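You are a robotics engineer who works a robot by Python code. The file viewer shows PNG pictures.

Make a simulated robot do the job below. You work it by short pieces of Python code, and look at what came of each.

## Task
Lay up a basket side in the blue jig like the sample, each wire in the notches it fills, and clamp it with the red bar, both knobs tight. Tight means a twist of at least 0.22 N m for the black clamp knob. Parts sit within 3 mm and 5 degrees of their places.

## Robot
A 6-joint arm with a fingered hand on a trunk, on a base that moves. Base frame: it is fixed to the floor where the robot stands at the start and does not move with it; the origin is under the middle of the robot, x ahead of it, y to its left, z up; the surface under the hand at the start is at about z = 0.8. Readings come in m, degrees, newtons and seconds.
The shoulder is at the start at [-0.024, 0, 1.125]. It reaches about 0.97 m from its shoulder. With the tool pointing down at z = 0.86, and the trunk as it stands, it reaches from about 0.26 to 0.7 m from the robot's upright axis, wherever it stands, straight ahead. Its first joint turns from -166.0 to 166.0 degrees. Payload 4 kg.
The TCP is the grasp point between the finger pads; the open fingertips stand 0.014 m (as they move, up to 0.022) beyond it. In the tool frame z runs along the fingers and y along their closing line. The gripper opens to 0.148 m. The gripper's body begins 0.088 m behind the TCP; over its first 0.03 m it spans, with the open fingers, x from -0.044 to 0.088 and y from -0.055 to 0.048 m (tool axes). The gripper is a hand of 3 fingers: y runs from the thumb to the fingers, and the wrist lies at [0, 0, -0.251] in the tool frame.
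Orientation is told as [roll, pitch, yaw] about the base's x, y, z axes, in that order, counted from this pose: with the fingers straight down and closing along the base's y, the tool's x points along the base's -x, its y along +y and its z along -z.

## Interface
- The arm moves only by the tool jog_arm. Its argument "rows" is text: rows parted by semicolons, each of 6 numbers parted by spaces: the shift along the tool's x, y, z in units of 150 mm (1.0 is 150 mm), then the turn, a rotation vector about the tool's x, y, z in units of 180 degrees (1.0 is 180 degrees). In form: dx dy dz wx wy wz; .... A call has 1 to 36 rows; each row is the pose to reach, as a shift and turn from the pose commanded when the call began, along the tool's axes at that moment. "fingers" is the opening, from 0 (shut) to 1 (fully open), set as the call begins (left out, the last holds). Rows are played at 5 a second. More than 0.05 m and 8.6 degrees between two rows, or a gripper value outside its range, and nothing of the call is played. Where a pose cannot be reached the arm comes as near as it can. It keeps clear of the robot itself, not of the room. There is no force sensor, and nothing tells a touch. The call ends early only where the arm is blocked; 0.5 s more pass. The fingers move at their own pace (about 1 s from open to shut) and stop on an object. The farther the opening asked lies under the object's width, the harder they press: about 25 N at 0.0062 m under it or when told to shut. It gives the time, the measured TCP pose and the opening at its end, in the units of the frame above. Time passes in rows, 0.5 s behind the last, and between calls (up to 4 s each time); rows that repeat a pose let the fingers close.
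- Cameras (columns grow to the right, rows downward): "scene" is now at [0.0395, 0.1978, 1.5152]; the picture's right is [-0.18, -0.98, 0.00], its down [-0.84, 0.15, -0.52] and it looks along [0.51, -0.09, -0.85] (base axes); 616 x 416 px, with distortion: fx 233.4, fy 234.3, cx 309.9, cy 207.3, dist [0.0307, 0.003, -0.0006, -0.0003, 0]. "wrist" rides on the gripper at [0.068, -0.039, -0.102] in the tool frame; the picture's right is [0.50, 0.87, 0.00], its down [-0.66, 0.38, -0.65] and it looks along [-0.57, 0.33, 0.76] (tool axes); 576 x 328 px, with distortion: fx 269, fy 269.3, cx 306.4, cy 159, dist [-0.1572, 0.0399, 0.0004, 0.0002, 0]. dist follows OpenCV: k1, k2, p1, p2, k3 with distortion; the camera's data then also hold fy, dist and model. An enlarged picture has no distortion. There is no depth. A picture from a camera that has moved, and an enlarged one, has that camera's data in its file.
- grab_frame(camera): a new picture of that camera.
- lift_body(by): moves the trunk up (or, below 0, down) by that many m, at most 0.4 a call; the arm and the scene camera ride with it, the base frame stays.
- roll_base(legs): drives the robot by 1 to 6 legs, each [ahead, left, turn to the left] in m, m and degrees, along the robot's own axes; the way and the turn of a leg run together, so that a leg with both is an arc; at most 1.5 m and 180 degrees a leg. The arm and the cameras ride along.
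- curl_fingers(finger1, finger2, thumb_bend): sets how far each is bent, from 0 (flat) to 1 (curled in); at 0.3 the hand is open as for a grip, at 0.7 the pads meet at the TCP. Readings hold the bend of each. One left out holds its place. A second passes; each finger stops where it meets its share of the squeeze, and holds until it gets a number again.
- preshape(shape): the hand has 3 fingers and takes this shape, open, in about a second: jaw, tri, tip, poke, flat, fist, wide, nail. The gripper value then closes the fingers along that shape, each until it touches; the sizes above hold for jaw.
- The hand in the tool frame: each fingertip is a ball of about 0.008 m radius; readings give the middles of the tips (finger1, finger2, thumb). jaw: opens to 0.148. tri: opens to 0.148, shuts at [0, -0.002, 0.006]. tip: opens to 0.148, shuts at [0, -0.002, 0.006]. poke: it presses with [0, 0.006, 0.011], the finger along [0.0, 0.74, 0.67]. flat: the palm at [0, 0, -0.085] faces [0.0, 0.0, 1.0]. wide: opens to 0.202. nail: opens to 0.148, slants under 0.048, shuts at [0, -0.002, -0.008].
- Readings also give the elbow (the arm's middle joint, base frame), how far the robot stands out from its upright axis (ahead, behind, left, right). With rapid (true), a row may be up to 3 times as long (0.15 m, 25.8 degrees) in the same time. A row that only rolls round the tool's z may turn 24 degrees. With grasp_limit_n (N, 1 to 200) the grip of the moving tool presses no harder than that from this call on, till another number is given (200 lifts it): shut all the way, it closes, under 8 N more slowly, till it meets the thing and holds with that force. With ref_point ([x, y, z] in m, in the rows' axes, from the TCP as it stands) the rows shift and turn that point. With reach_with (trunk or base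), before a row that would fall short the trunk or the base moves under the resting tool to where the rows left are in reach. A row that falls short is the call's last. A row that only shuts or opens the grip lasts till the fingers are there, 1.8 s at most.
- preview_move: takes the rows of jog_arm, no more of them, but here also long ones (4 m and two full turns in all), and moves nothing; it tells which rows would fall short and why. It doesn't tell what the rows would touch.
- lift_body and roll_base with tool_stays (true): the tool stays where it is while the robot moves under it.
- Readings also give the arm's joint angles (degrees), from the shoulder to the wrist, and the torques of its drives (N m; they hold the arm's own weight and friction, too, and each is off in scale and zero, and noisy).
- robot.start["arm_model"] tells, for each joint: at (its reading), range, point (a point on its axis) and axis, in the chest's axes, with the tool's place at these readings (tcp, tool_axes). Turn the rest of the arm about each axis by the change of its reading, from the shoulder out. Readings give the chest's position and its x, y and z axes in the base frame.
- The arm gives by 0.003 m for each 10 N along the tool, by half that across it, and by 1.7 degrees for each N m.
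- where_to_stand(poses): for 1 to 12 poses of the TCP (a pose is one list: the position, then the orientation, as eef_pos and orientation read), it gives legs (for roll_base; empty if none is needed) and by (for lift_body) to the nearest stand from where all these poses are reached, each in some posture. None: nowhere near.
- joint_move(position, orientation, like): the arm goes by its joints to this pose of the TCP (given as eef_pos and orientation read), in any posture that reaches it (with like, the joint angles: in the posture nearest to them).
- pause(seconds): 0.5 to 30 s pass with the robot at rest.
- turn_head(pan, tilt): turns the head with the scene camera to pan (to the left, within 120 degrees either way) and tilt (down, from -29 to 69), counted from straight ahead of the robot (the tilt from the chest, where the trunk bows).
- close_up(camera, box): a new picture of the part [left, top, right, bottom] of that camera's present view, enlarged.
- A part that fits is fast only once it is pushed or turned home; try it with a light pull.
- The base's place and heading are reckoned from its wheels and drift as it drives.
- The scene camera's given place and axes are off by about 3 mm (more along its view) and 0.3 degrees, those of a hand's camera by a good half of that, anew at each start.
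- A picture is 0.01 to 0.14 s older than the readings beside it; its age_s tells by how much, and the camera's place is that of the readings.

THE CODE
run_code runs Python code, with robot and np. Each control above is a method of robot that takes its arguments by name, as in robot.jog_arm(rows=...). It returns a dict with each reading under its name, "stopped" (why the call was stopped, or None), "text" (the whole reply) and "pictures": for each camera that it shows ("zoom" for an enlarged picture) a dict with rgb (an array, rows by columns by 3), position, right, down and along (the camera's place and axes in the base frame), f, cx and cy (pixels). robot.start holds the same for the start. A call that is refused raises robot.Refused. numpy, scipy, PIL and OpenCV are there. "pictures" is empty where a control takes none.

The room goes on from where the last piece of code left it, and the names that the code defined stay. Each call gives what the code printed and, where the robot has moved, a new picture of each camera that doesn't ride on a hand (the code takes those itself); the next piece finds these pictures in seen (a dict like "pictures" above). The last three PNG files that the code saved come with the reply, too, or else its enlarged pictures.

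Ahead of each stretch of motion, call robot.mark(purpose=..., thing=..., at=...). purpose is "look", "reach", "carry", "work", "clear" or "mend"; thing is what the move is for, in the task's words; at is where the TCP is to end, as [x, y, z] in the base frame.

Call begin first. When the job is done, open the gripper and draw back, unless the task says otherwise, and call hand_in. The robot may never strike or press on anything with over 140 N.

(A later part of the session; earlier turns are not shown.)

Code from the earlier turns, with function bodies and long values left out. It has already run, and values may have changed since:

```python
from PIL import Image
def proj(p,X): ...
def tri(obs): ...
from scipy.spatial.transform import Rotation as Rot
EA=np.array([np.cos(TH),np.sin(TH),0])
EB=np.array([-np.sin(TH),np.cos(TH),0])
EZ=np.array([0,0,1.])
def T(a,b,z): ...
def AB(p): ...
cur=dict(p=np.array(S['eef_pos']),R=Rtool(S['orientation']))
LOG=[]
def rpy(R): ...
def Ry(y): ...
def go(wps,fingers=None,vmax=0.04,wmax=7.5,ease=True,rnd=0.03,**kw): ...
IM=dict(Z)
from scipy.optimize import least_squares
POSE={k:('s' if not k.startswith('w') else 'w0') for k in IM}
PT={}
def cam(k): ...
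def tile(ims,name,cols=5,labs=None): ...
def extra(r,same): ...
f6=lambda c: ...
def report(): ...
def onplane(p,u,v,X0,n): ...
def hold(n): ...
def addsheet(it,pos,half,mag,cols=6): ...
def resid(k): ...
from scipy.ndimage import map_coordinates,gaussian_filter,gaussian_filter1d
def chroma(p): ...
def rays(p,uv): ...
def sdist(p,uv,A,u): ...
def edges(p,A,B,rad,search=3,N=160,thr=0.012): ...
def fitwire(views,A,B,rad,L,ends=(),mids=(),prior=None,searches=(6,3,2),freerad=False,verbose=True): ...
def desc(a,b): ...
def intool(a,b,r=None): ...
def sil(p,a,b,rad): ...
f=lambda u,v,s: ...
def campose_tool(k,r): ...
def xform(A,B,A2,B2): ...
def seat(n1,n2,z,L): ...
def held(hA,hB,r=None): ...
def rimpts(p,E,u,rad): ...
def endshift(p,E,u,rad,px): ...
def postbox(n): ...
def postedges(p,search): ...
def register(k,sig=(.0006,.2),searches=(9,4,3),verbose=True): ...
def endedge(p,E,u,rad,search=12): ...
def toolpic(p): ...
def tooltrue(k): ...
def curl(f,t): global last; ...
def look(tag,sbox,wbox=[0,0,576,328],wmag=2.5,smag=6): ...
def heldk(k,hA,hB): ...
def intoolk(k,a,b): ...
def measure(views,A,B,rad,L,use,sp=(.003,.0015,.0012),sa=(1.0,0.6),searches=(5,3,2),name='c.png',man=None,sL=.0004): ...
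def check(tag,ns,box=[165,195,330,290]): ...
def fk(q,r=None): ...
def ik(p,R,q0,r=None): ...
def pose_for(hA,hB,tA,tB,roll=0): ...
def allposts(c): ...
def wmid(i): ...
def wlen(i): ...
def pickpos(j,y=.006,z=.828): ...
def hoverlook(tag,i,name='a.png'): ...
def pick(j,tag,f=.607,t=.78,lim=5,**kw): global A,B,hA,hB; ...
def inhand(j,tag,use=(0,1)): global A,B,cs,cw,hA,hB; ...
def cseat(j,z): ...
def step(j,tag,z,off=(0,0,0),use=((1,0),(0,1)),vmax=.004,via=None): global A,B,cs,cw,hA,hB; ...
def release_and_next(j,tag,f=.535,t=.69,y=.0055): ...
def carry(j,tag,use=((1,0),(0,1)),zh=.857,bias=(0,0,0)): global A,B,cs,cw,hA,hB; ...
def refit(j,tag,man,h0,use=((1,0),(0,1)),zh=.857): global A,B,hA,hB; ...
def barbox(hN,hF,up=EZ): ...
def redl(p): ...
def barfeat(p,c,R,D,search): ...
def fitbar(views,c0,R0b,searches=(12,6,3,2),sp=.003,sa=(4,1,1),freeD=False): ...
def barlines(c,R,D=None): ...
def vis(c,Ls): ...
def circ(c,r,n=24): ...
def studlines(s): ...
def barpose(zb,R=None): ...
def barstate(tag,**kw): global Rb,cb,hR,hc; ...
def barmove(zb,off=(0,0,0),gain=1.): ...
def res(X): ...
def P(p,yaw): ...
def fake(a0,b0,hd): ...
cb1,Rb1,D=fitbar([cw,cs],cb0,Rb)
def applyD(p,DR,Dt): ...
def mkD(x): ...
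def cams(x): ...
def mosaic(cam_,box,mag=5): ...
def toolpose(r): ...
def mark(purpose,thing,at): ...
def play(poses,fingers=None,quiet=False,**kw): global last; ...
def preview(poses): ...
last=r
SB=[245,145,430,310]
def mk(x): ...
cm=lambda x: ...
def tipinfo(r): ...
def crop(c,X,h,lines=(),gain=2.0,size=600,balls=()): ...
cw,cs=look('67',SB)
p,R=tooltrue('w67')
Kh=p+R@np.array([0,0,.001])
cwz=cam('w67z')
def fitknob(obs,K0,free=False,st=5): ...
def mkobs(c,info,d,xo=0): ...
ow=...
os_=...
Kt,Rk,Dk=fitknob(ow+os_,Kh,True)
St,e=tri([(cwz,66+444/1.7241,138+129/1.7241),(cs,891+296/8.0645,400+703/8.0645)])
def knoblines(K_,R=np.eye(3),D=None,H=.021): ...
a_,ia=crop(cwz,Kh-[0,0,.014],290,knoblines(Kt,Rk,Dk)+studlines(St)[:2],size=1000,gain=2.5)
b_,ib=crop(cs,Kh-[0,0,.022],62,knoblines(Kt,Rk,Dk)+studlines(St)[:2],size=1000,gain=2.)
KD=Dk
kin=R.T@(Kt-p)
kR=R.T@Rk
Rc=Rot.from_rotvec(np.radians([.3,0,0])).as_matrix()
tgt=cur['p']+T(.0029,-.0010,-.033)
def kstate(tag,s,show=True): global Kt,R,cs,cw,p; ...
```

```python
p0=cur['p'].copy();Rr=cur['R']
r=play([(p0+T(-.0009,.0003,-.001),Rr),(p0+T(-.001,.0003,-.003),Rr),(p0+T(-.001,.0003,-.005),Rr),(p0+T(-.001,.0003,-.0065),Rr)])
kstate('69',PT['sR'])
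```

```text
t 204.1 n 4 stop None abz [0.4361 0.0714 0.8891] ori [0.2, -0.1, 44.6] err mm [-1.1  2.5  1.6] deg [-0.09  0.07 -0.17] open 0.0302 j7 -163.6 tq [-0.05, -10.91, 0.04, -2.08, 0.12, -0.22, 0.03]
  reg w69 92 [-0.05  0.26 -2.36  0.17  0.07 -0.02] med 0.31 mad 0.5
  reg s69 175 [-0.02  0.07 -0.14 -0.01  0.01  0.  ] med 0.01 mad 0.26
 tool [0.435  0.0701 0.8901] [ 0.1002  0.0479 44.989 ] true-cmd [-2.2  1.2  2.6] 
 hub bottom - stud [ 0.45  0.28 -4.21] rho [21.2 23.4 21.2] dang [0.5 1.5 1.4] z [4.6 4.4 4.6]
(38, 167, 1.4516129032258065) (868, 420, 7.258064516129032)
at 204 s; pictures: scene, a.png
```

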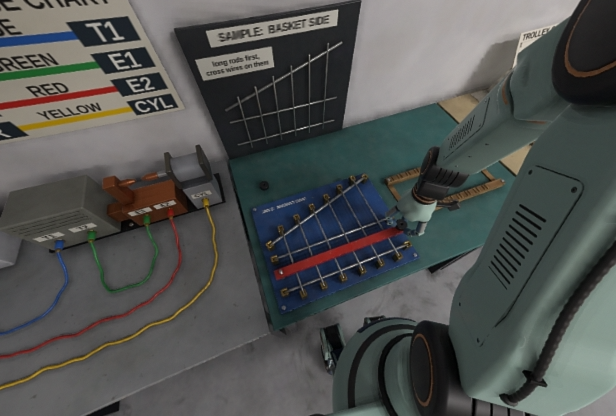

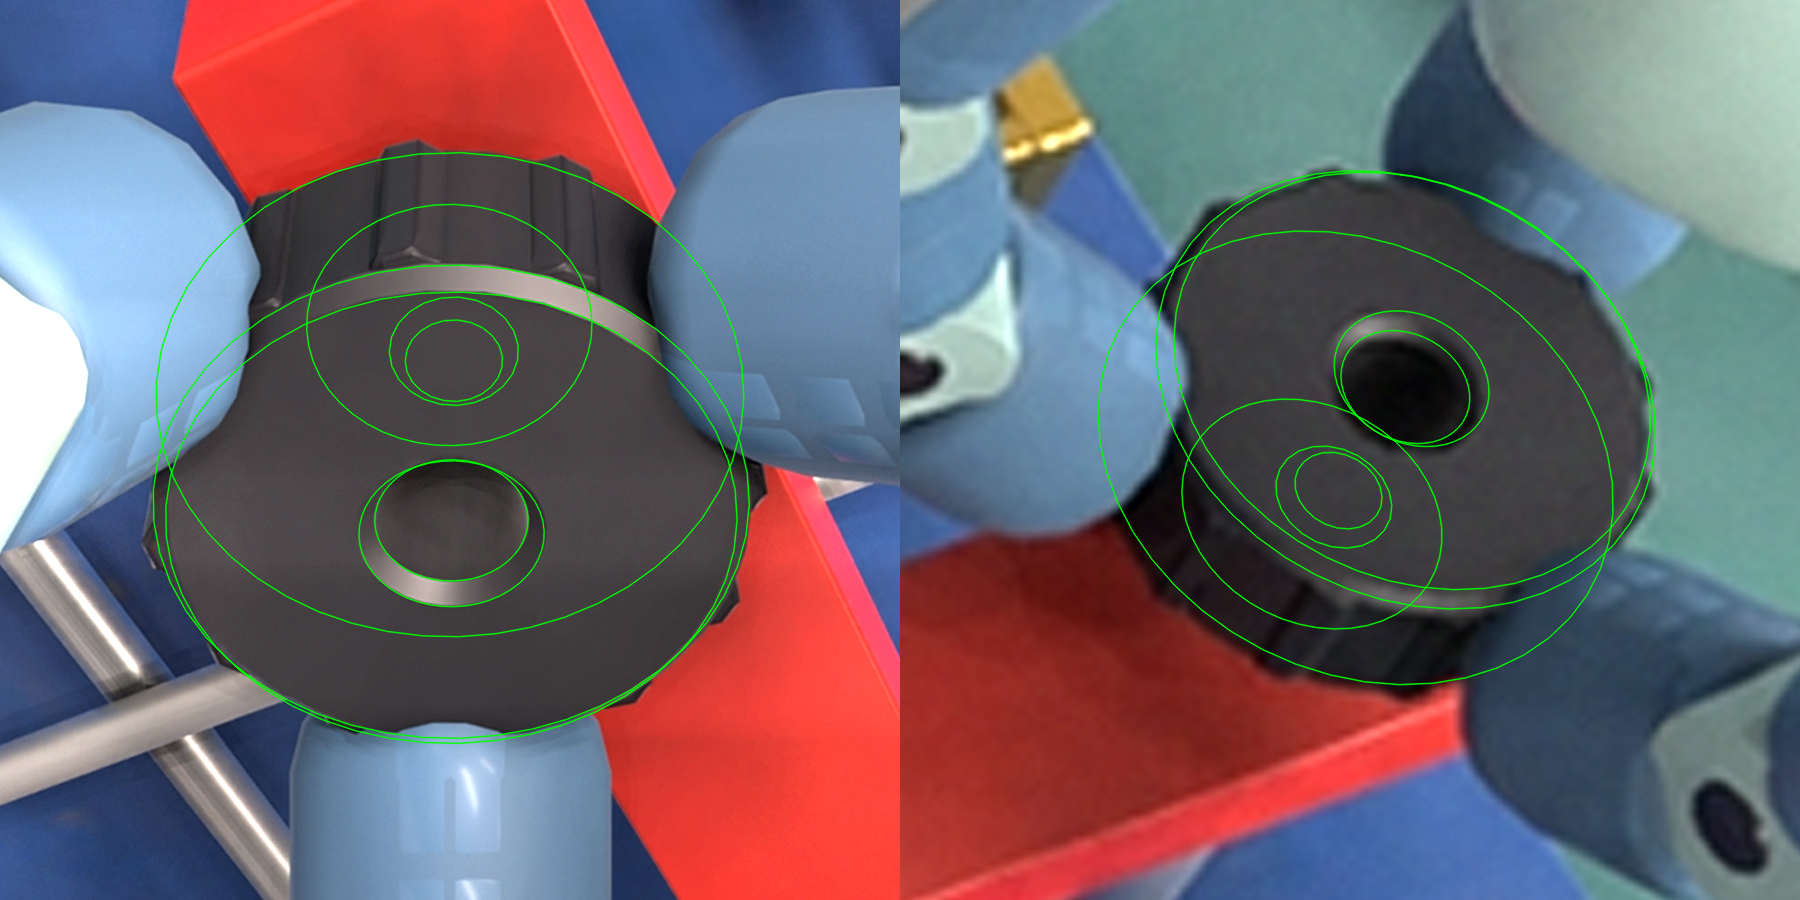

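```python
p0=cur['p'].copy();Rr=cur['R']
r=play([(p0+T(0,0,-.002),Rr),(p0+T(0,0,-.004),Rr),(p0+T(0,0,-.0055),Rr)])
kstate('70',PT['sR'])
```

```text
t 205.1 n 3 stop None abz [0.4355 0.0707 0.8855] ori [0.1, -0.1, 44.6] err mm [-1.7  1.8  3.5] deg [-0.16  0.   -0.17] open 0.0301 j7 -163.8 tq [-1.19, -11.02, -0.25, -1.58, 0.26, -0.15, 0.11]
  reg w70 87 [ 0.53  0.09 -1.56  0.15  0.05 -0.1 ] med 0.27 mad 0.44
  reg s70 175 [-0.01  0.05 -0.13 -0.01  0.01  0.  ] med -0.0 mad 0.25
 tool [0.435  0.0699 0.8857] [ 0.0293  0.0368 44.9719] true-cmd [-2.2  0.9  3.7] 
 hub bottom - stud [ 0.49  0.02 -8.56] rho [22.2 23.4 21.2] dang [-1.5  1.5  1.4] z [5.1 4.4 4.6]
(38, 167, 1.4516129032258065) (865, 424, 7.258064516129032)
at 205 s; pictures: scene, a.png
```

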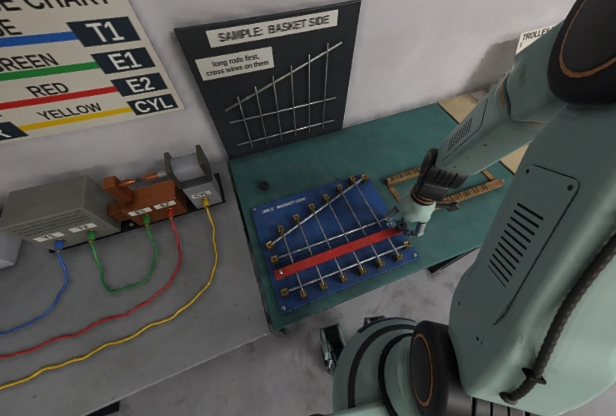

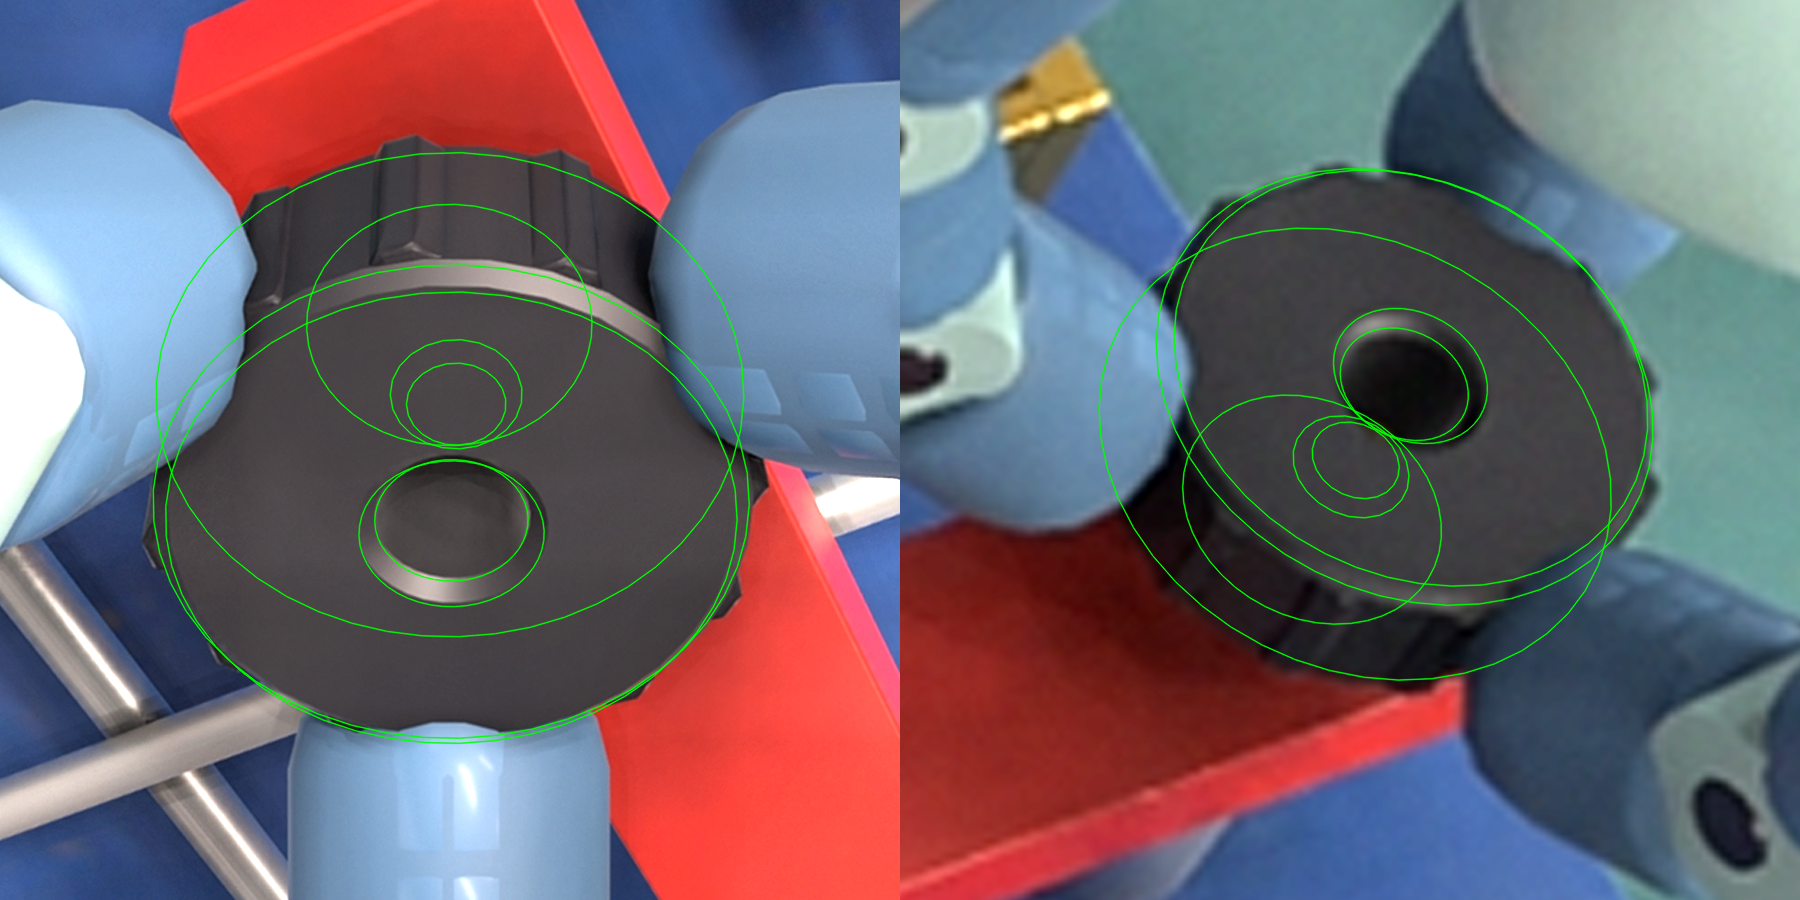

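```python
def rollposes(ang,dp=np.zeros(3),step=23.5,lead=0,ease=True):
    """roll about the tool's z by ang degrees (+ = clockwise from above)"""
    n=int(np.ceil(abs(ang)/step+(0.9 if ease else 0)));v=np.ones(n)
    if ease and n>2: v[0]=.6;v[-1]=.5
    s=np.cumsum(v)/v.sum();p0,R0_=cur['p'].copy(),cur['R'].copy()
    return [(p0,R0_)]*lead+[(p0+dp*x,R0_@Rot.from_rotvec([0,0,np.radians(ang*x)]).as_matrix()) for x in s]
mark('work','black clamp knob',p)
ps=rollposes(328,T(0,0,-.0014),step=21)
preview(ps)
try:
    r=play(ps)
except robot.Refused as e:
    print('refused',e);r=play(ps,rapid=True)
kstate('71',PT['sR'])
```

```text
would fall short: row 10, 11, 12, 13, 14, 15, 16, 17 (row 10: joint 6 at its end (1 is at the shoulder); short by 0.002 m and 150.0 degrees; another posture of the arm reaches the last pose; with reach_with the robot looks for a place from which the rows are in reach)
fingertips at the last pose, as now bent (base frame): [[0.397, 0.132, 0.878], [0.405, 0.17, 0.878], [0.432, 0.143, 0.878]]
t 209.0 n 17 stop None abz [0.4383 0.0701 0.8844] ori [0.1, -0.3, 76.7] err mm [1.1 1.2 3.8] deg [ 0.01  0.03 -0.07] open 0.0301 j7 163.5 tq [-0.36, -11.58, 0.2, -2.0, 0.02, 0.1, 0.08]
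  reg w71 122 [ 1.9   0.13 -0.26  0.14 -0.06 -0.07] med 0.25 mad 0.35
  reg s71 181 [-0.01  0.05 -0.12 -0.01  0.01 -0.  ] med 0.0 mad 0.25
 tool [0.4345 0.0695 0.8844] [-0.0651 -0.158  77.0279] true-cmd [-2.7  0.5  3.8] 
 hub bottom - stud [-0.13  0.13 -9.85] rho [22.2 23.4 21.2] dang [-1.5  1.5  1.4] z [5.1 4.4 4.6]
(39, 167, 1.4516129032258065) (866, 427, 7.258064516129032)
at 209 s; pictures: scene, a.png
```

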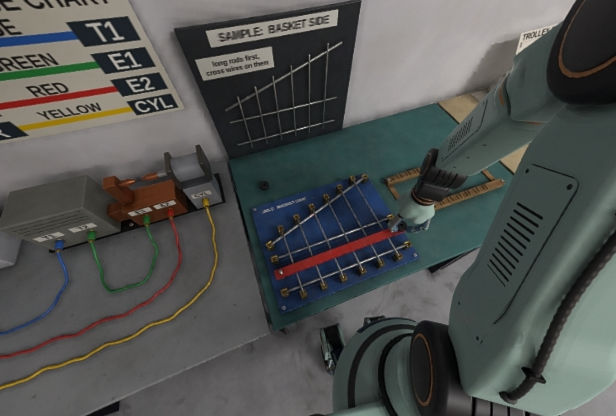

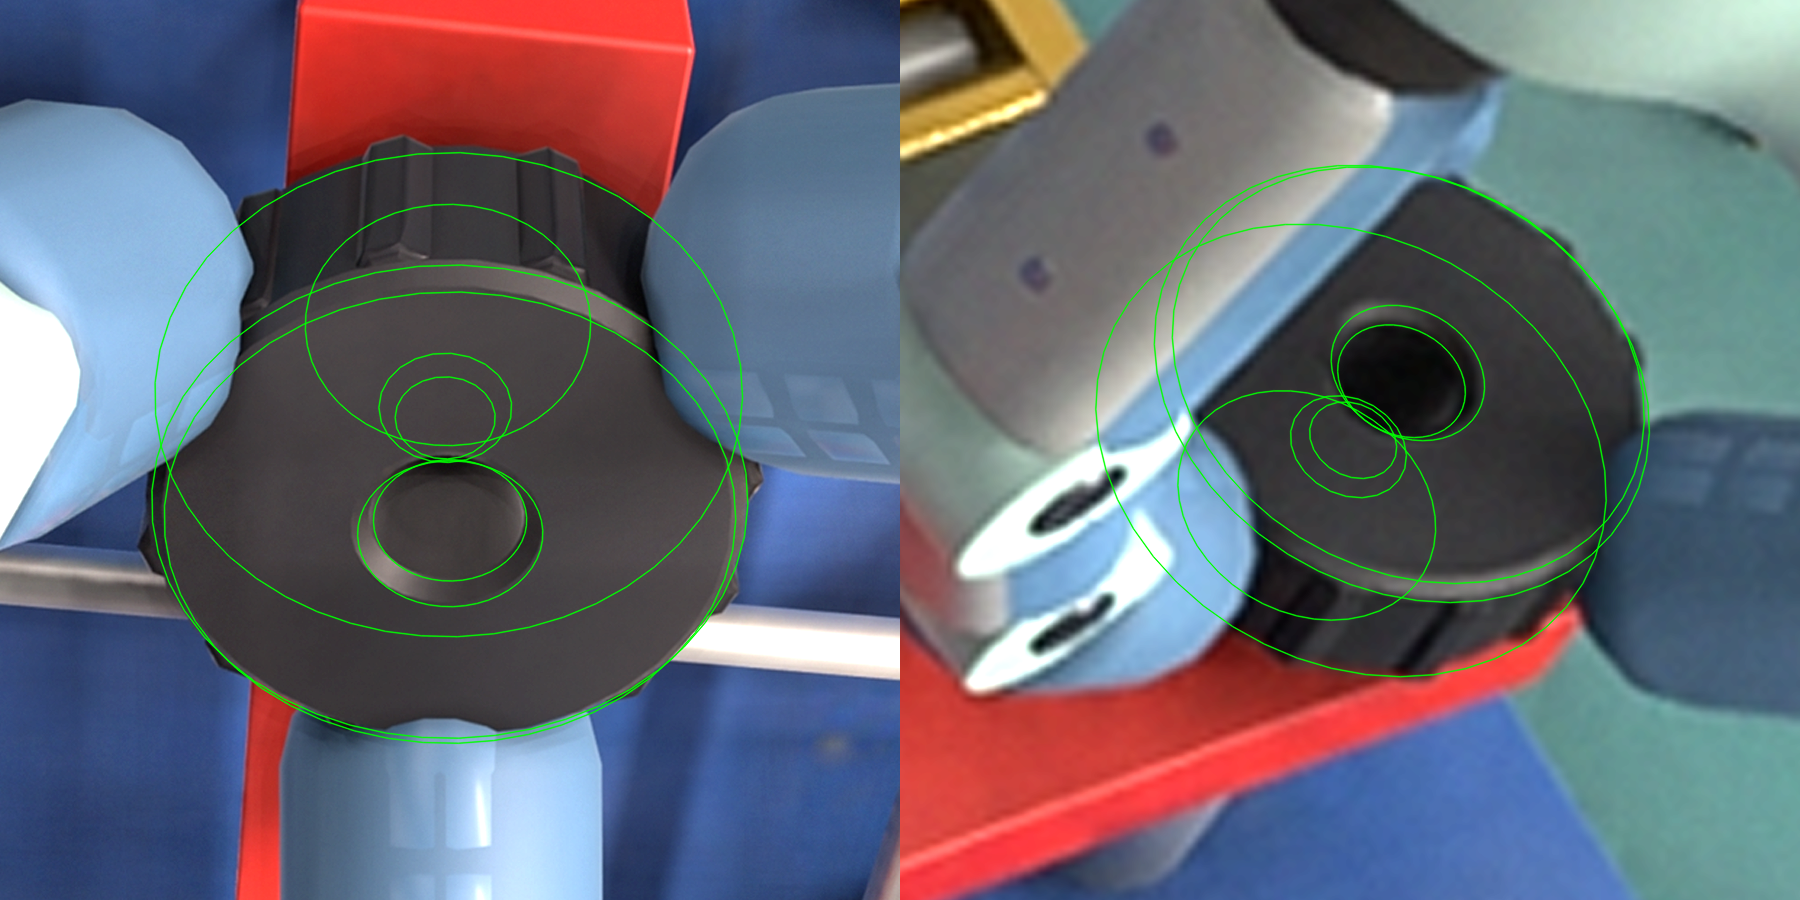

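```python
def rowsof(poses):
    out=[];prev=np.zeros(3)
    for p_,R_ in poses:
        d=cur['R'].T@(np.array(p_)-cur['p'])/.15;w=Rot.from_matrix(cur['R'].T@R_).as_rotvec();n=np.linalg.norm(w)
        if n>1e-6:
            w2=w*(1-2*np.pi/n)
            if np.linalg.norm(w2-prev)<np.linalg.norm(w-prev): w=w2
        prev=w;out.append(' '.join('%.5f'%x for x in [*d,*(w/np.pi)]))
    return '; '.join(out)
def play(poses,fingers=None,quiet=False,**kw):
    global last
    assert len(poses)<=36,len(poses)
    if fingers is not None: kw['fingers']=float(fingers)
    r=robot.jog_arm(rows=rowsof(poses),**kw);last=r
    cur['p']=np.array(poses[-1][0],float);cur['R']=poses[-1][1]
    p,R=toolpose(r);e=p-cur['p'];er=np.degrees(Rot.from_matrix(R@cur['R'].T).as_rotvec())
    LOG.append(dict(cmd=(cur['p'].copy(),cur['R'].copy()),r={k:v for k,v in r.items() if k!='pictures'}))
    if not quiet or r['stopped']: print('t',r['time'],'n',len(poses),'stop',r['stopped'],'abz',AB(p),'ori',r['orientation'],'err mm',np.round(AB(e)*1e3,1),'deg',np.round(er,2),'open',r['opening'],'j7',r['joint angles'][6],'tq',r['joint torques'])
    return r
def preview(poses): print(robot.preview_move(rows=rowsof(poses))['text'])
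preview(rollposes(-328,T(.0004,.0002,0),lead=1))
r=play(rollposes(-328,T(.0005,.0002,0),lead=1),fingers=.33)
kstate('72',PT['sR'])
```

```text
every row is in reach
fingertips at the last pose, as now bent (base frame): [[0.391, 0.142, 0.878], [0.418, 0.17, 0.878], [0.427, 0.133, 0.878]]
t 213.4 n 16 stop None abz [0.4376 0.0706 0.8842] ori [0.1, 0.2, 44.8] err mm [-0.1  1.4  3.6] deg [-0.37  0.21  0.03] open 0.0495 j7 -163.1 tq [-0.24, -11.77, 0.02, -2.23, -0.07, -0.16, 0.13]
  reg w72 75 [ 1.55 -0.18 -1.09  0.13  0.1  -0.04] med 0.29 mad 0.4
  reg s72 176 [-0.05  0.04 -0.17 -0.01  0.01  0.  ] med 0.02 mad 0.27
 tool [0.4355 0.0697 0.8839] [ 0.015   0.409  45.1455] true-cmd [-2.2  0.6  3.3] 
 hub bottom - stud [  0.83  -0.21 -10.34] rho [32.6 31.8 31.7] dang [ 0.6 -0.4  0.5] z [5.8 6.3 6.5]
(38, 168, 1.4516129032258065) (864, 425, 7.258064516129032)
at 213 s; pictures: scene, a.png
```

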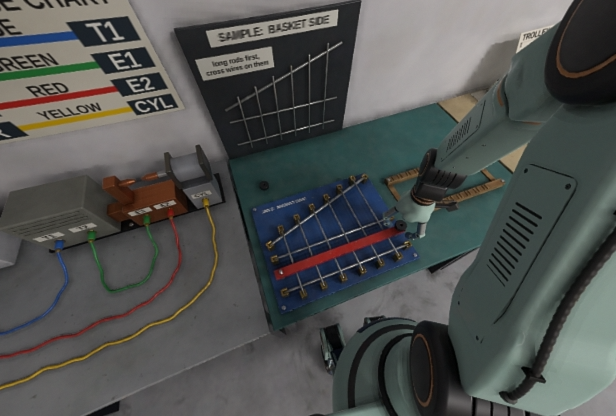

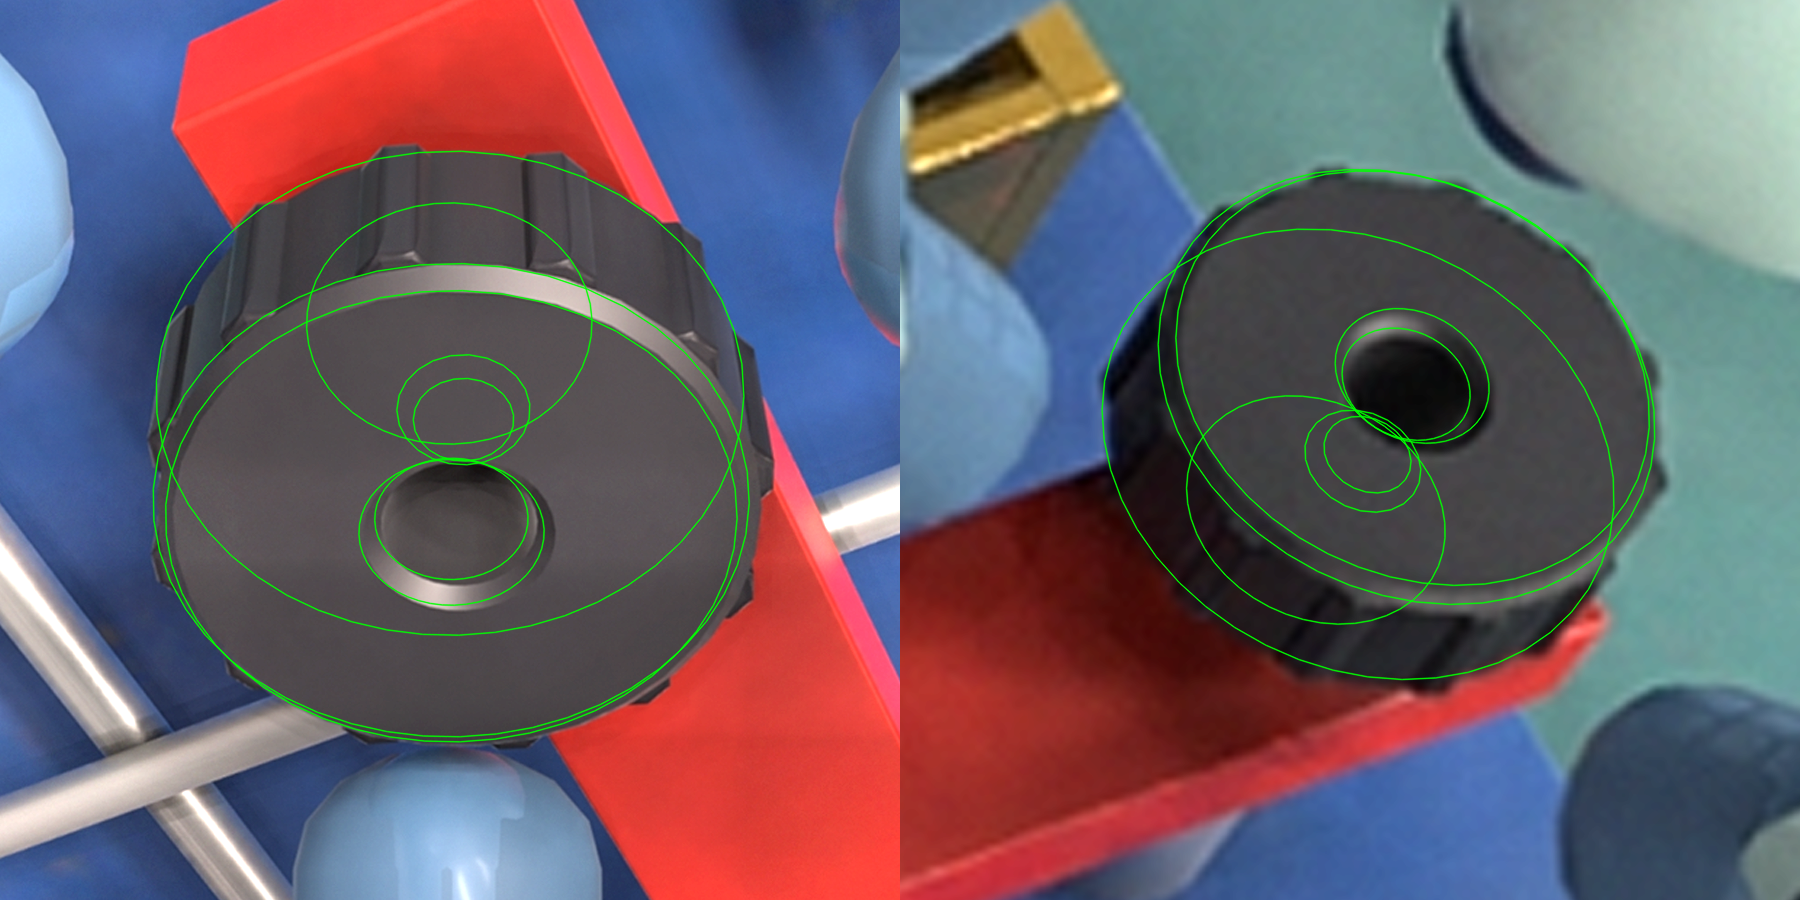

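```python
from scipy.ndimage import gaussian_filter
from scipy.optimize import minimize
def kfit(views,K0,plot=None):
    G=[]
    for c in views:
        g=gaussian_filter(np.log(np.asarray(c['rgb'],float).mean(2)+10),1.2 if c['cam']=='wrist' else .7);G.append(np.gradient(g))
    t=np.linspace(0,2*np.pi,72,endpoint=False);U=np.c_[np.cos(t),np.sin(t),0*t]
    def score(K_):
        s=0
        for c,(gy,gx) in zip(views,G):
            for k in ['bore','ch','top','rim']:
                uv=proj(c,K_+U*KD[k][0]+[0,0,KD[k][1]]);tg=np.roll(uv,-1,0)-np.roll(uv,1,0);tg/=np.linalg.norm(tg,axis=1)[:,None]
                v=map_coordinates(gx,uv.T[::-1],order=1)*tg[:,1]-map_coordinates(gy,uv.T[::-1],order=1)*tg[:,0]
                s+=np.minimum(np.abs(v),.08).mean()
        return s
    zs=np.arange(-.004,.0041,.0001);sc=[score(K0+[0,0,z]) for z in zs];z=zs[np.argmax(sc)]
    o=minimize(lambda x:-score(K0+T(*x)*1e-3)+1e-3*(x[0]**2+x[1]**2),[0,0,z*1e3],method='Nelder-Mead',options=dict(initial_simplex=np.array([0,0,z*1e3])+np.r_[np.zeros((1,3)),np.eye(3)*.3],xatol=.01))
    K_=K0+T(*o.x)*1e-3;print('  knob top z (on axis) %.4f free'%(K0[2]+z),AB(K_),'score',round(-o.fun,3));return K_
for t_ in ['70','71','72']: kfit([cam('w'+t_+'z'),cam('s'+t_)],np.r_[PT['sR'][:2],.885])
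def stroke(ang=328,dz=-.00125,f=.16,**kw):
    r=play(rollposes(ang,T(0,0,dz),lead=1),fingers=f,**kw);print('   ',*tipinfo(r));return r
def unwind(ang=328,dp=np.zeros(3)): return play(rollposes(-ang,dp,lead=1),fingers=.33)
def kmeas(tag,s,z0):
    global cw,cs,cwz,Kt,ia,ib
    cw,cs=look(tag,SB);IM['w'+tag+'z']=mosaic('wrist',[250,60,370,200],6);POSE['w'+tag+'z']='w'+tag;cwz=cam('w'+tag+'z')
    Kt=kfit([cwz,cs],np.r_[s[:2],z0]);p,R=tooltrue('w'+tag);print('  tool - knob',(AB(p-Kt)*1e3).round(1),rpy(R))
    a_,ia=crop(cwz,Kt-[0,0,.008],310,knoblines(Kt)[:4],size=800,gain=2.2);b_,ib=crop(cs,Kt-[0,0,.012],62,knoblines(Kt)[:4],size=800,gain=2.)
    Image.fromarray(np.hstack([a_,b_])).save('a.png');return Kt
stroke()
kmeas('73',PT['sR'],.883);
```

```text
knob top z (on axis) 0.8855 free [0.4356 0.0699 0.8853] score 0.48
  knob top z (on axis) 0.8841 free [0.4352 0.0697 0.8844] score 0.45
  knob top z (on axis) 0.8846 free [0.4356 0.0699 0.8845] score 0.487
t 217.5 n 16 stop None abz [0.4369 0.0705 0.882 ] ori [0.1, 0.0, 76.4] err mm [-0.8  1.3  2.6] deg [-0.28  0.1  -0.37] open 0.0313 j7 164.7 tq [0.75, -11.71, -0.17, -2.32, -0.33, -0.26, 0.08]
    rho [22.5 22.9 20.5] dang [-0.1  1.  -0.8] z [5.3 5.3 5. ]
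  reg w73 121 [ 2.33  0.72 -0.5   0.18  0.02 -0.18] med 0.24 mad 0.27
  reg s73 178 [-0.02  0.05 -0.12 -0.01  0.01  0.  ] med 0.02 mad 0.26
  knob top z (on axis) 0.8830 free [0.4351 0.0697 0.8832] score 0.468
  tool - knob [-0.2 -0.2 -1.3] [-0.075   0.1568 76.6725]
at 217 s; pictures: scene, a.png
```

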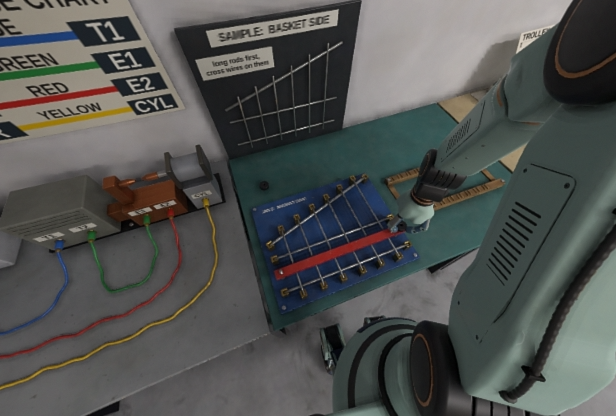

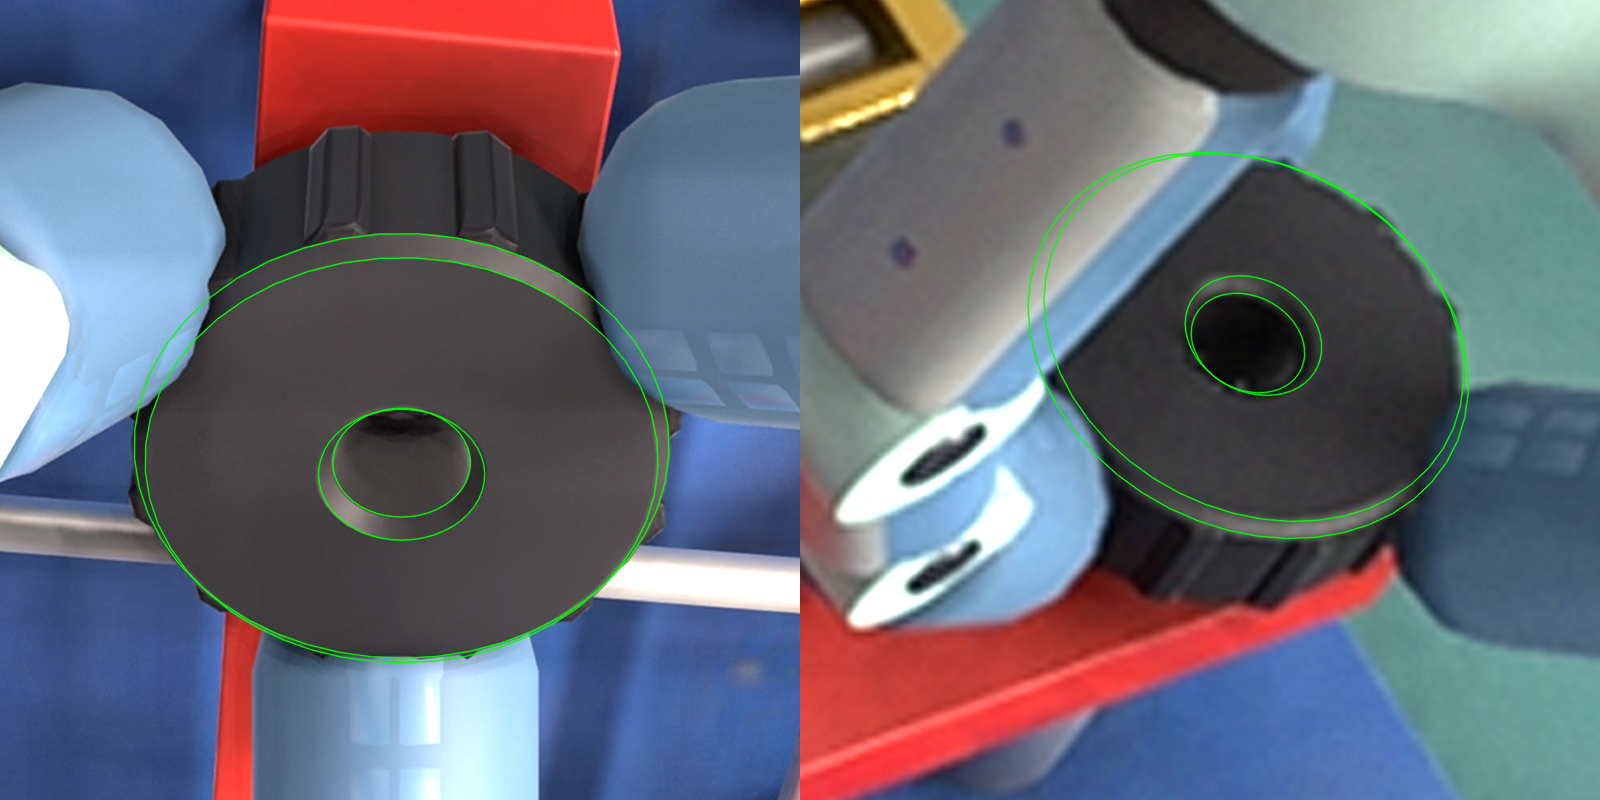

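```python
for i in range(2):
    unwind();r=stroke(dz=-.00115)
    if r['joint torques'][6]>.25 or r['stopped']: break
kmeas('74',PT['sR'],.881);
```

```text
t 221.8 n 16 stop None abz [0.4378 0.0715 0.8831] ori [0.1, 0.1, 44.7] err mm [0.1 2.3 3.7] deg [-0.3   0.14 -0.07] open 0.0502 j7 -163.4 tq [0.21, -11.2, 0.43, -1.69, 0.07, -0.23, 0.14]
t 225.9 n 16 stop None abz [0.437  0.0717 0.881 ] ori [0.2, -0.3, 76.8] err mm [-0.7  2.5  2.8] deg [0.04 0.13 0.03] open 0.0294 j7 163.8 tq [-0.35, -11.14, 0.26, -2.03, -0.1, -0.06, 0.08]
    rho [22.1 21.7 22.4] dang [-0.4  1.7  0. ] z [6.8 6.1 5.3]
t 230.3 n 16 stop None abz [0.4368 0.0716 0.8809] ori [0.4, 0.4, 44.9] err mm [-0.9  2.5  2.7] deg [-0.3   0.57  0.13] open 0.0495 j7 -162.9 tq [-0.17, -11.5, 0.4, -1.92, -0.15, -0.19, 0.09]
t 234.3 n 16 stop None abz [0.4363 0.0717 0.8792] ori [0.2, -0.1, 76.5] err mm [-1.4  2.6  2.1] deg [-0.16  0.17 -0.27] open 0.0314 j7 163.8 tq [-0.03, -11.97, 0.04, -4.42, -0.08, -0.71, 0.09]
    rho [21.7 23.2 20.9] dang [-2.   0.3  0.3] z [5.7 4.5 4.9]
  reg w74 121 [ 1.6  -0.4  -1.46  0.16  0.06 -0.27] med 0.23 mad 0.28
  reg s74 180 [-0.02  0.04 -0.12 -0.01  0.01 -0.  ] med 0.0 mad 0.25
  knob top z (on axis) 0.8807 free [0.4351 0.0697 0.881 ] score 0.48
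  tool - knob [-0.9  0.5 -1.9] [ 0.0213 -0.0613 77.0161]
at 234 s; pictures: scene, a.png
```

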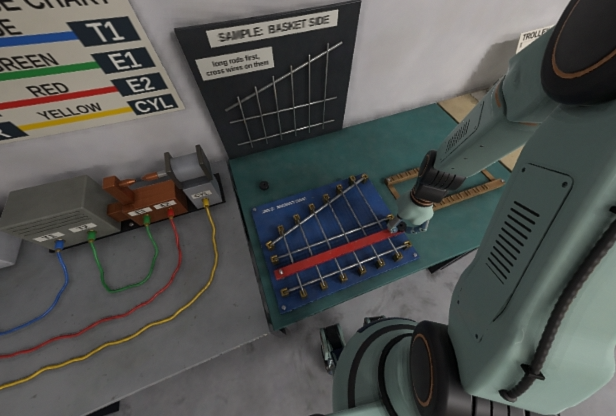

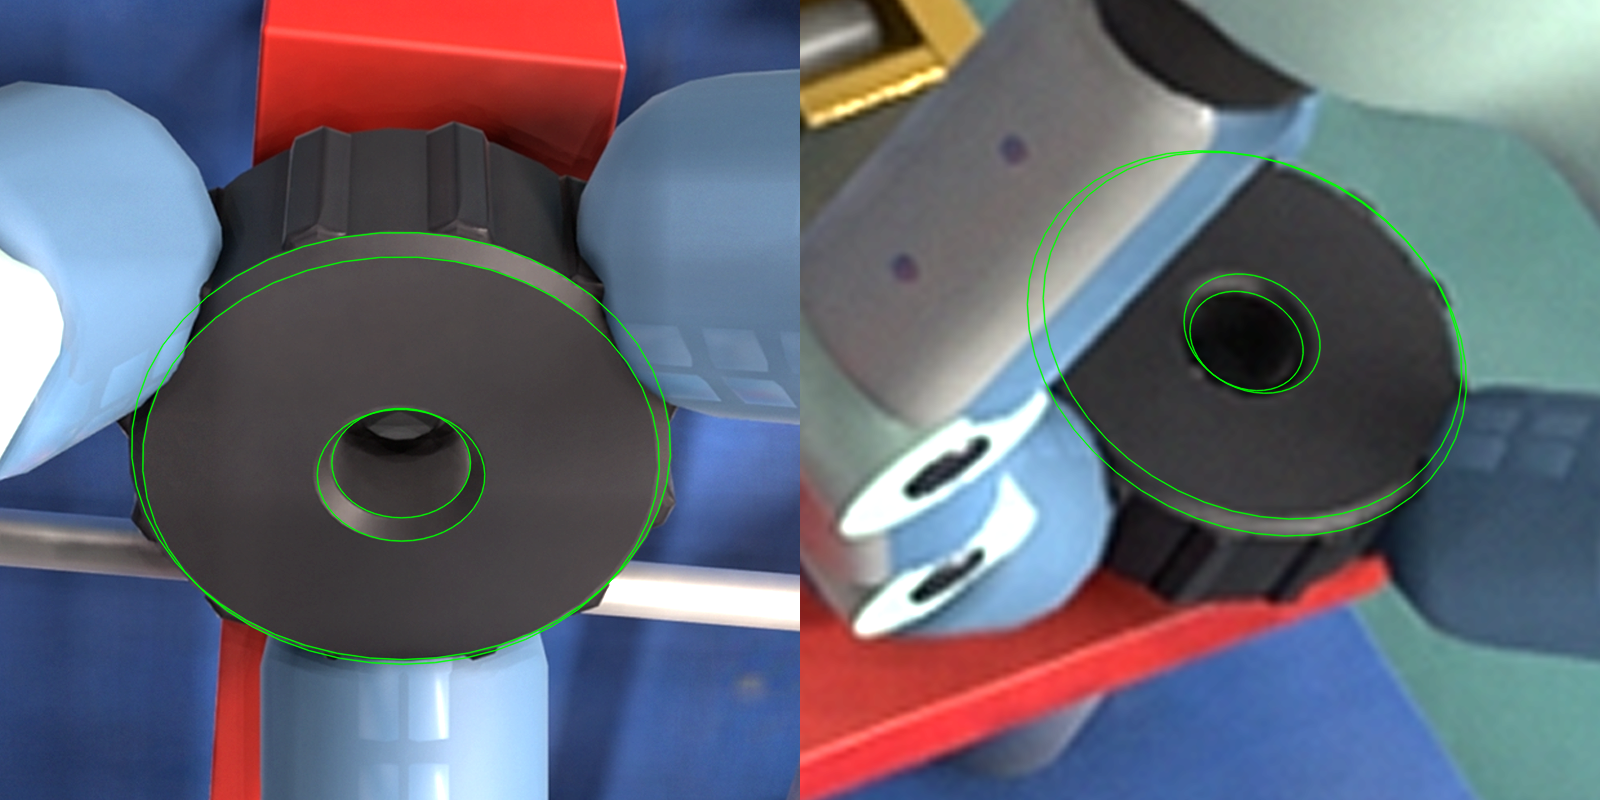

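```python
unwind(dp=T(.0003,-.0002,.0004));r=stroke(dz=-.00115,grasp_limit_n=10)
kmeas('75',PT['sR'],.880);
```

```text
t 238.5 n 16 stop None abz [0.4362 0.0715 0.8799] ori [0.1, 0.3, 45.1] err mm [-1.7  2.6  2.4] deg [-0.44  0.28  0.33] open 0.0493 j7 -163.0 tq [-0.21, -11.21, 0.5, -2.14, -0.11, -0.22, 0.12]
t 242.7 n 16 stop None abz [0.4377 0.071  0.8798] ori [0.2, -0.2, 76.9] err mm [-0.3  2.   3.5] deg [-0.06  0.15  0.13] open 0.0288 j7 163.4 tq [0.92, -10.99, 0.13, -0.86, 0.04, 0.11, 0.34]
    rho [22.9 21.8 20. ] dang [-2.1 10.2  0. ] z [4.5 6.5 5.7]
  reg w75 124 [ 1.69 -0.3  -1.67  0.16  0.07 -0.2 ] med 0.27 mad 0.32
  reg s75 179 [ 0.01  0.04 -0.1  -0.01  0.01  0.  ] med -0.0 mad 0.25
  knob top z (on axis) 0.8800 free [0.4352 0.0697 0.8803] score 0.475
  tool - knob [ 0.6  0.2 -0.7] [-0.0413 -0.0272 77.4284]
at 243 s; pictures: scene, a.png
```

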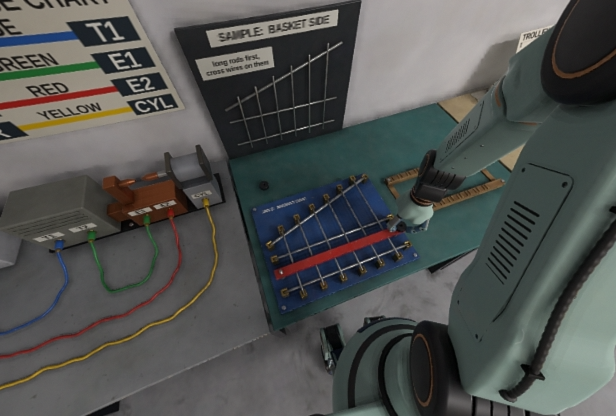

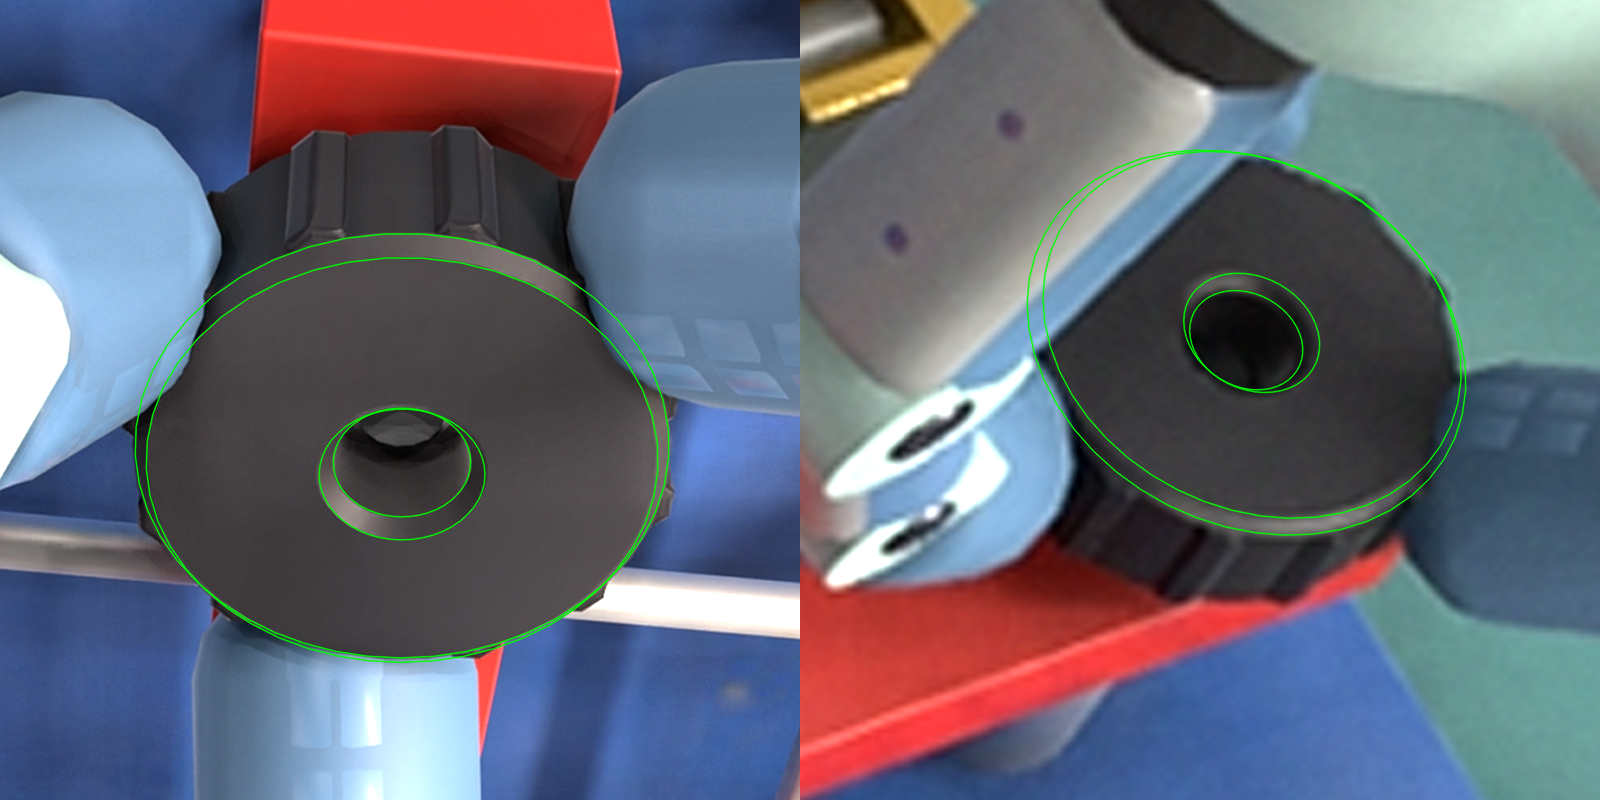

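```python
cbx,Rbx,D=fitbar([cam('s67')],PT['bar'],Rb1)
cbx,Rbx,D=fitbar([cam('s75')],PT['bar'],Rb1)
ims=[crop(cam(k),PT['sL']-[0,0,.015],50,(),size=600,gain=1.5)[0] for k in ['s67','s75']]
Image.fromarray(np.hstack(ims)).save('a.png')
tq=[robot.grab_frame(camera='wrist').get('joint torques') for i in range(6)];print(tq)
print([ (l['r']['time'],l['r']['joint torques'][6]) for l in LOG[-40:]])
```

```text
bar dx [-0.4 -1.1  3.6] [-0.97  1.03  0.26] sd [0.14 0.48 1.81] [0.62 0.52 0.14] n [(186, 25)] cost 16.5 D [0.2082 0.0119 0.0056 0.1904 0.0048]
  centre [0.4327 0.2601 0.8554] rpy [  0.55   1.12 -78.88] holes(bottom) [0.431  0.4506 0.8535] [0.4345 0.0698 0.8461]
  bar dx [-0.2 -1.3  6.5] [-1.09  0.36  0.05] sd [0.16 0.65 2.45] [0.69 0.85 0.23] n [(164, 14)] cost 15.5 D [0.2082 0.0119 0.0056 0.1904 0.0048]
  centre [0.4324 0.2599 0.8583] rpy [  0.43   0.45 -79.12] holes(bottom) [0.4315 0.4504 0.8542] [0.4334 0.0696 0.8512]
[None, None, None, None, None, None]
[(132.2, 0.13), (133.9, 0.04), (138.3, 0.09), (139.5, 0.08), (142.3, 0.14), (144.7, 0.09), (147.3, 0.08), (149.9, 0.04), (151.6, 0.14), (154.2, 0.05), (157.9, 0.16), (159.1, 0.01), (160.8, 0.07), (162.1, 0.1), (163.4, 0.09), (164.7, 0.14), (165.8, 0.13), (169.4, 0.13), (174.8, 0.07), (175.9, 0.12), (177.4, 0.1), (178.9, 0.04), (182.8, 0.11), (192.6, 0.11), (194.0, 0.11), (196.7, 0.09), (198.1, 0.11), (201.5, 0.04), (203.0, 0.07), (204.1, 0.03), (205.1, 0.11), (209.0, 0.08), (213.4, 0.13), (217.5, 0.08), (221.8, 0.14), (225.9, 0.08), (230.3, 0.09), (234.3, 0.09), (238.5, 0.12), (242.7, 0.34)]
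at 243 s; pictures: a.png
```

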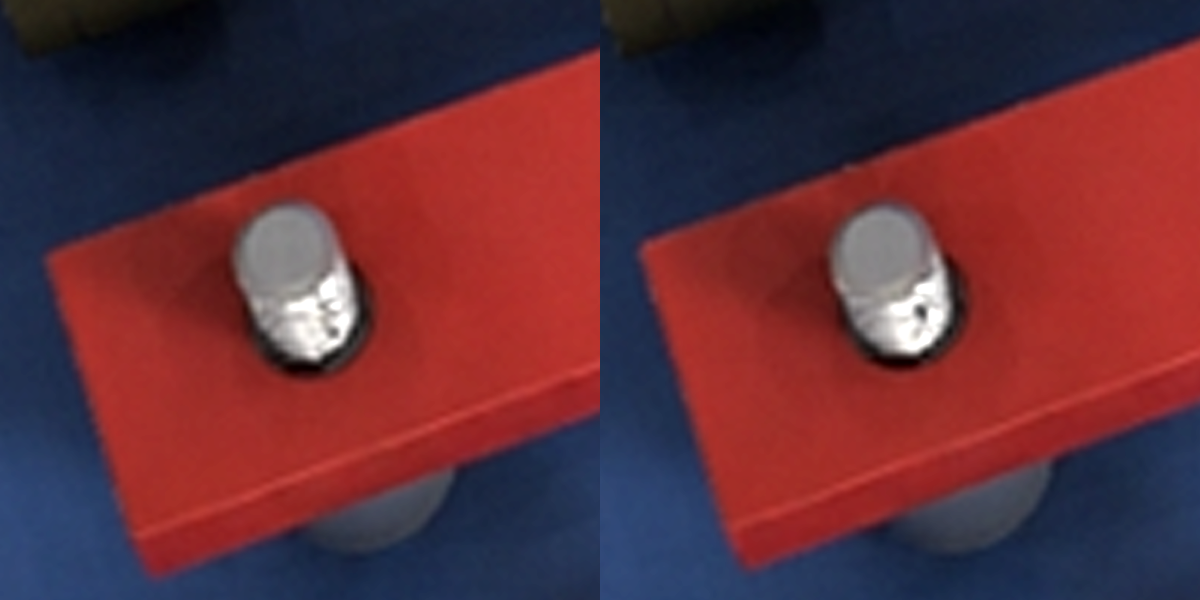

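```python
def barend(k,s='sL',ref='s67'):
    """shift of the bar's edges near a stud, as mm of lift"""
    c=cam(k);out=[]
    sg=1 if s=='sL' else -1
    ea=Rb1[:,1]*np.sign(Rb1[:,1]@EA);eb=Rb1[:,0]*np.sign(Rb1[:,0]@EB)
    for bb in [(.012,.045),(-.012,.012)]:
      v=[]
      for t in np.linspace(*bb,12):
        X=np.r_[PT[s][:2],.8578]-sg*eb*t+ea*.012
        zs=np.arange(-.012,.012,.0001);uv=proj(c,X+zs[:,None]*EZ)
        im=np.asarray(c['rgb'],float);red=map_coordinates((im[...,0]-im[...,2])/(im.sum(2)+20),uv.T[::-1],order=1)
        v.append(zs[np.argmax(-np.gradient(gaussian_filter1d(red,15)))])
      out.append(np.median(v)*1e3)
    return np.round(out,2)
for k in ['s63','s67','s70','s73','s74','s75']: print(k,barend(k))
r=play(rollposes(-75,T(0,0,.0008),step=16),grasp_limit_n=15);print(*tipinfo(r))
kmeas('76',PT['sR'],.8805);print(barend('s76'))
ims=[crop(cam(k),PT['sL']-[0,0,.015],50,(),size=600,gain=1.5)[0] for k in ['s67','s75','s76']]
Image.fromarray(np.hstack(ims)).save('b.png')
```

```text
s63 [-1.8 -1.9]
s67 [-1.8 -1.8]
s70 [-1.8  -1.75]
s73 [-1.85 -1.95]
s74 [-1.75 -1.8 ]
s75 [0.5 0.6]
t 244.3 n 6 stop None abz [0.4354 0.0752 0.8794] ori [0.1, -0.5, 151.6] err mm [-2.6  6.3  2.3] deg [-0.15  0.49 -0.17] open 0.0286 j7 89.8 tq [3.0, -12.26, 0.13, -7.21, -0.76, -2.18, 0.02]
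rho [24.3 19.7 19.4] dang [-10.7   1.5   1.5] z [6.1 3.8 4.8]
  reg w76 70 [ 1.66  0.2   1.29 -0.14  0.05 -0.07] med 0.23 mad 0.5
  reg s76 175 [-0.03  0.05 -0.09 -0.01  0.01  0.  ] med -0.01 mad 0.26
  knob top z (on axis) 0.8794 free [0.4355 0.0697 0.8796] score 0.509
  tool - knob [-3.1  3.1 -1.1] [  0.1764  -0.6977 151.909 ]
[0.7 0.8]
at 244 s; pictures: scene, a.png, b.png
```

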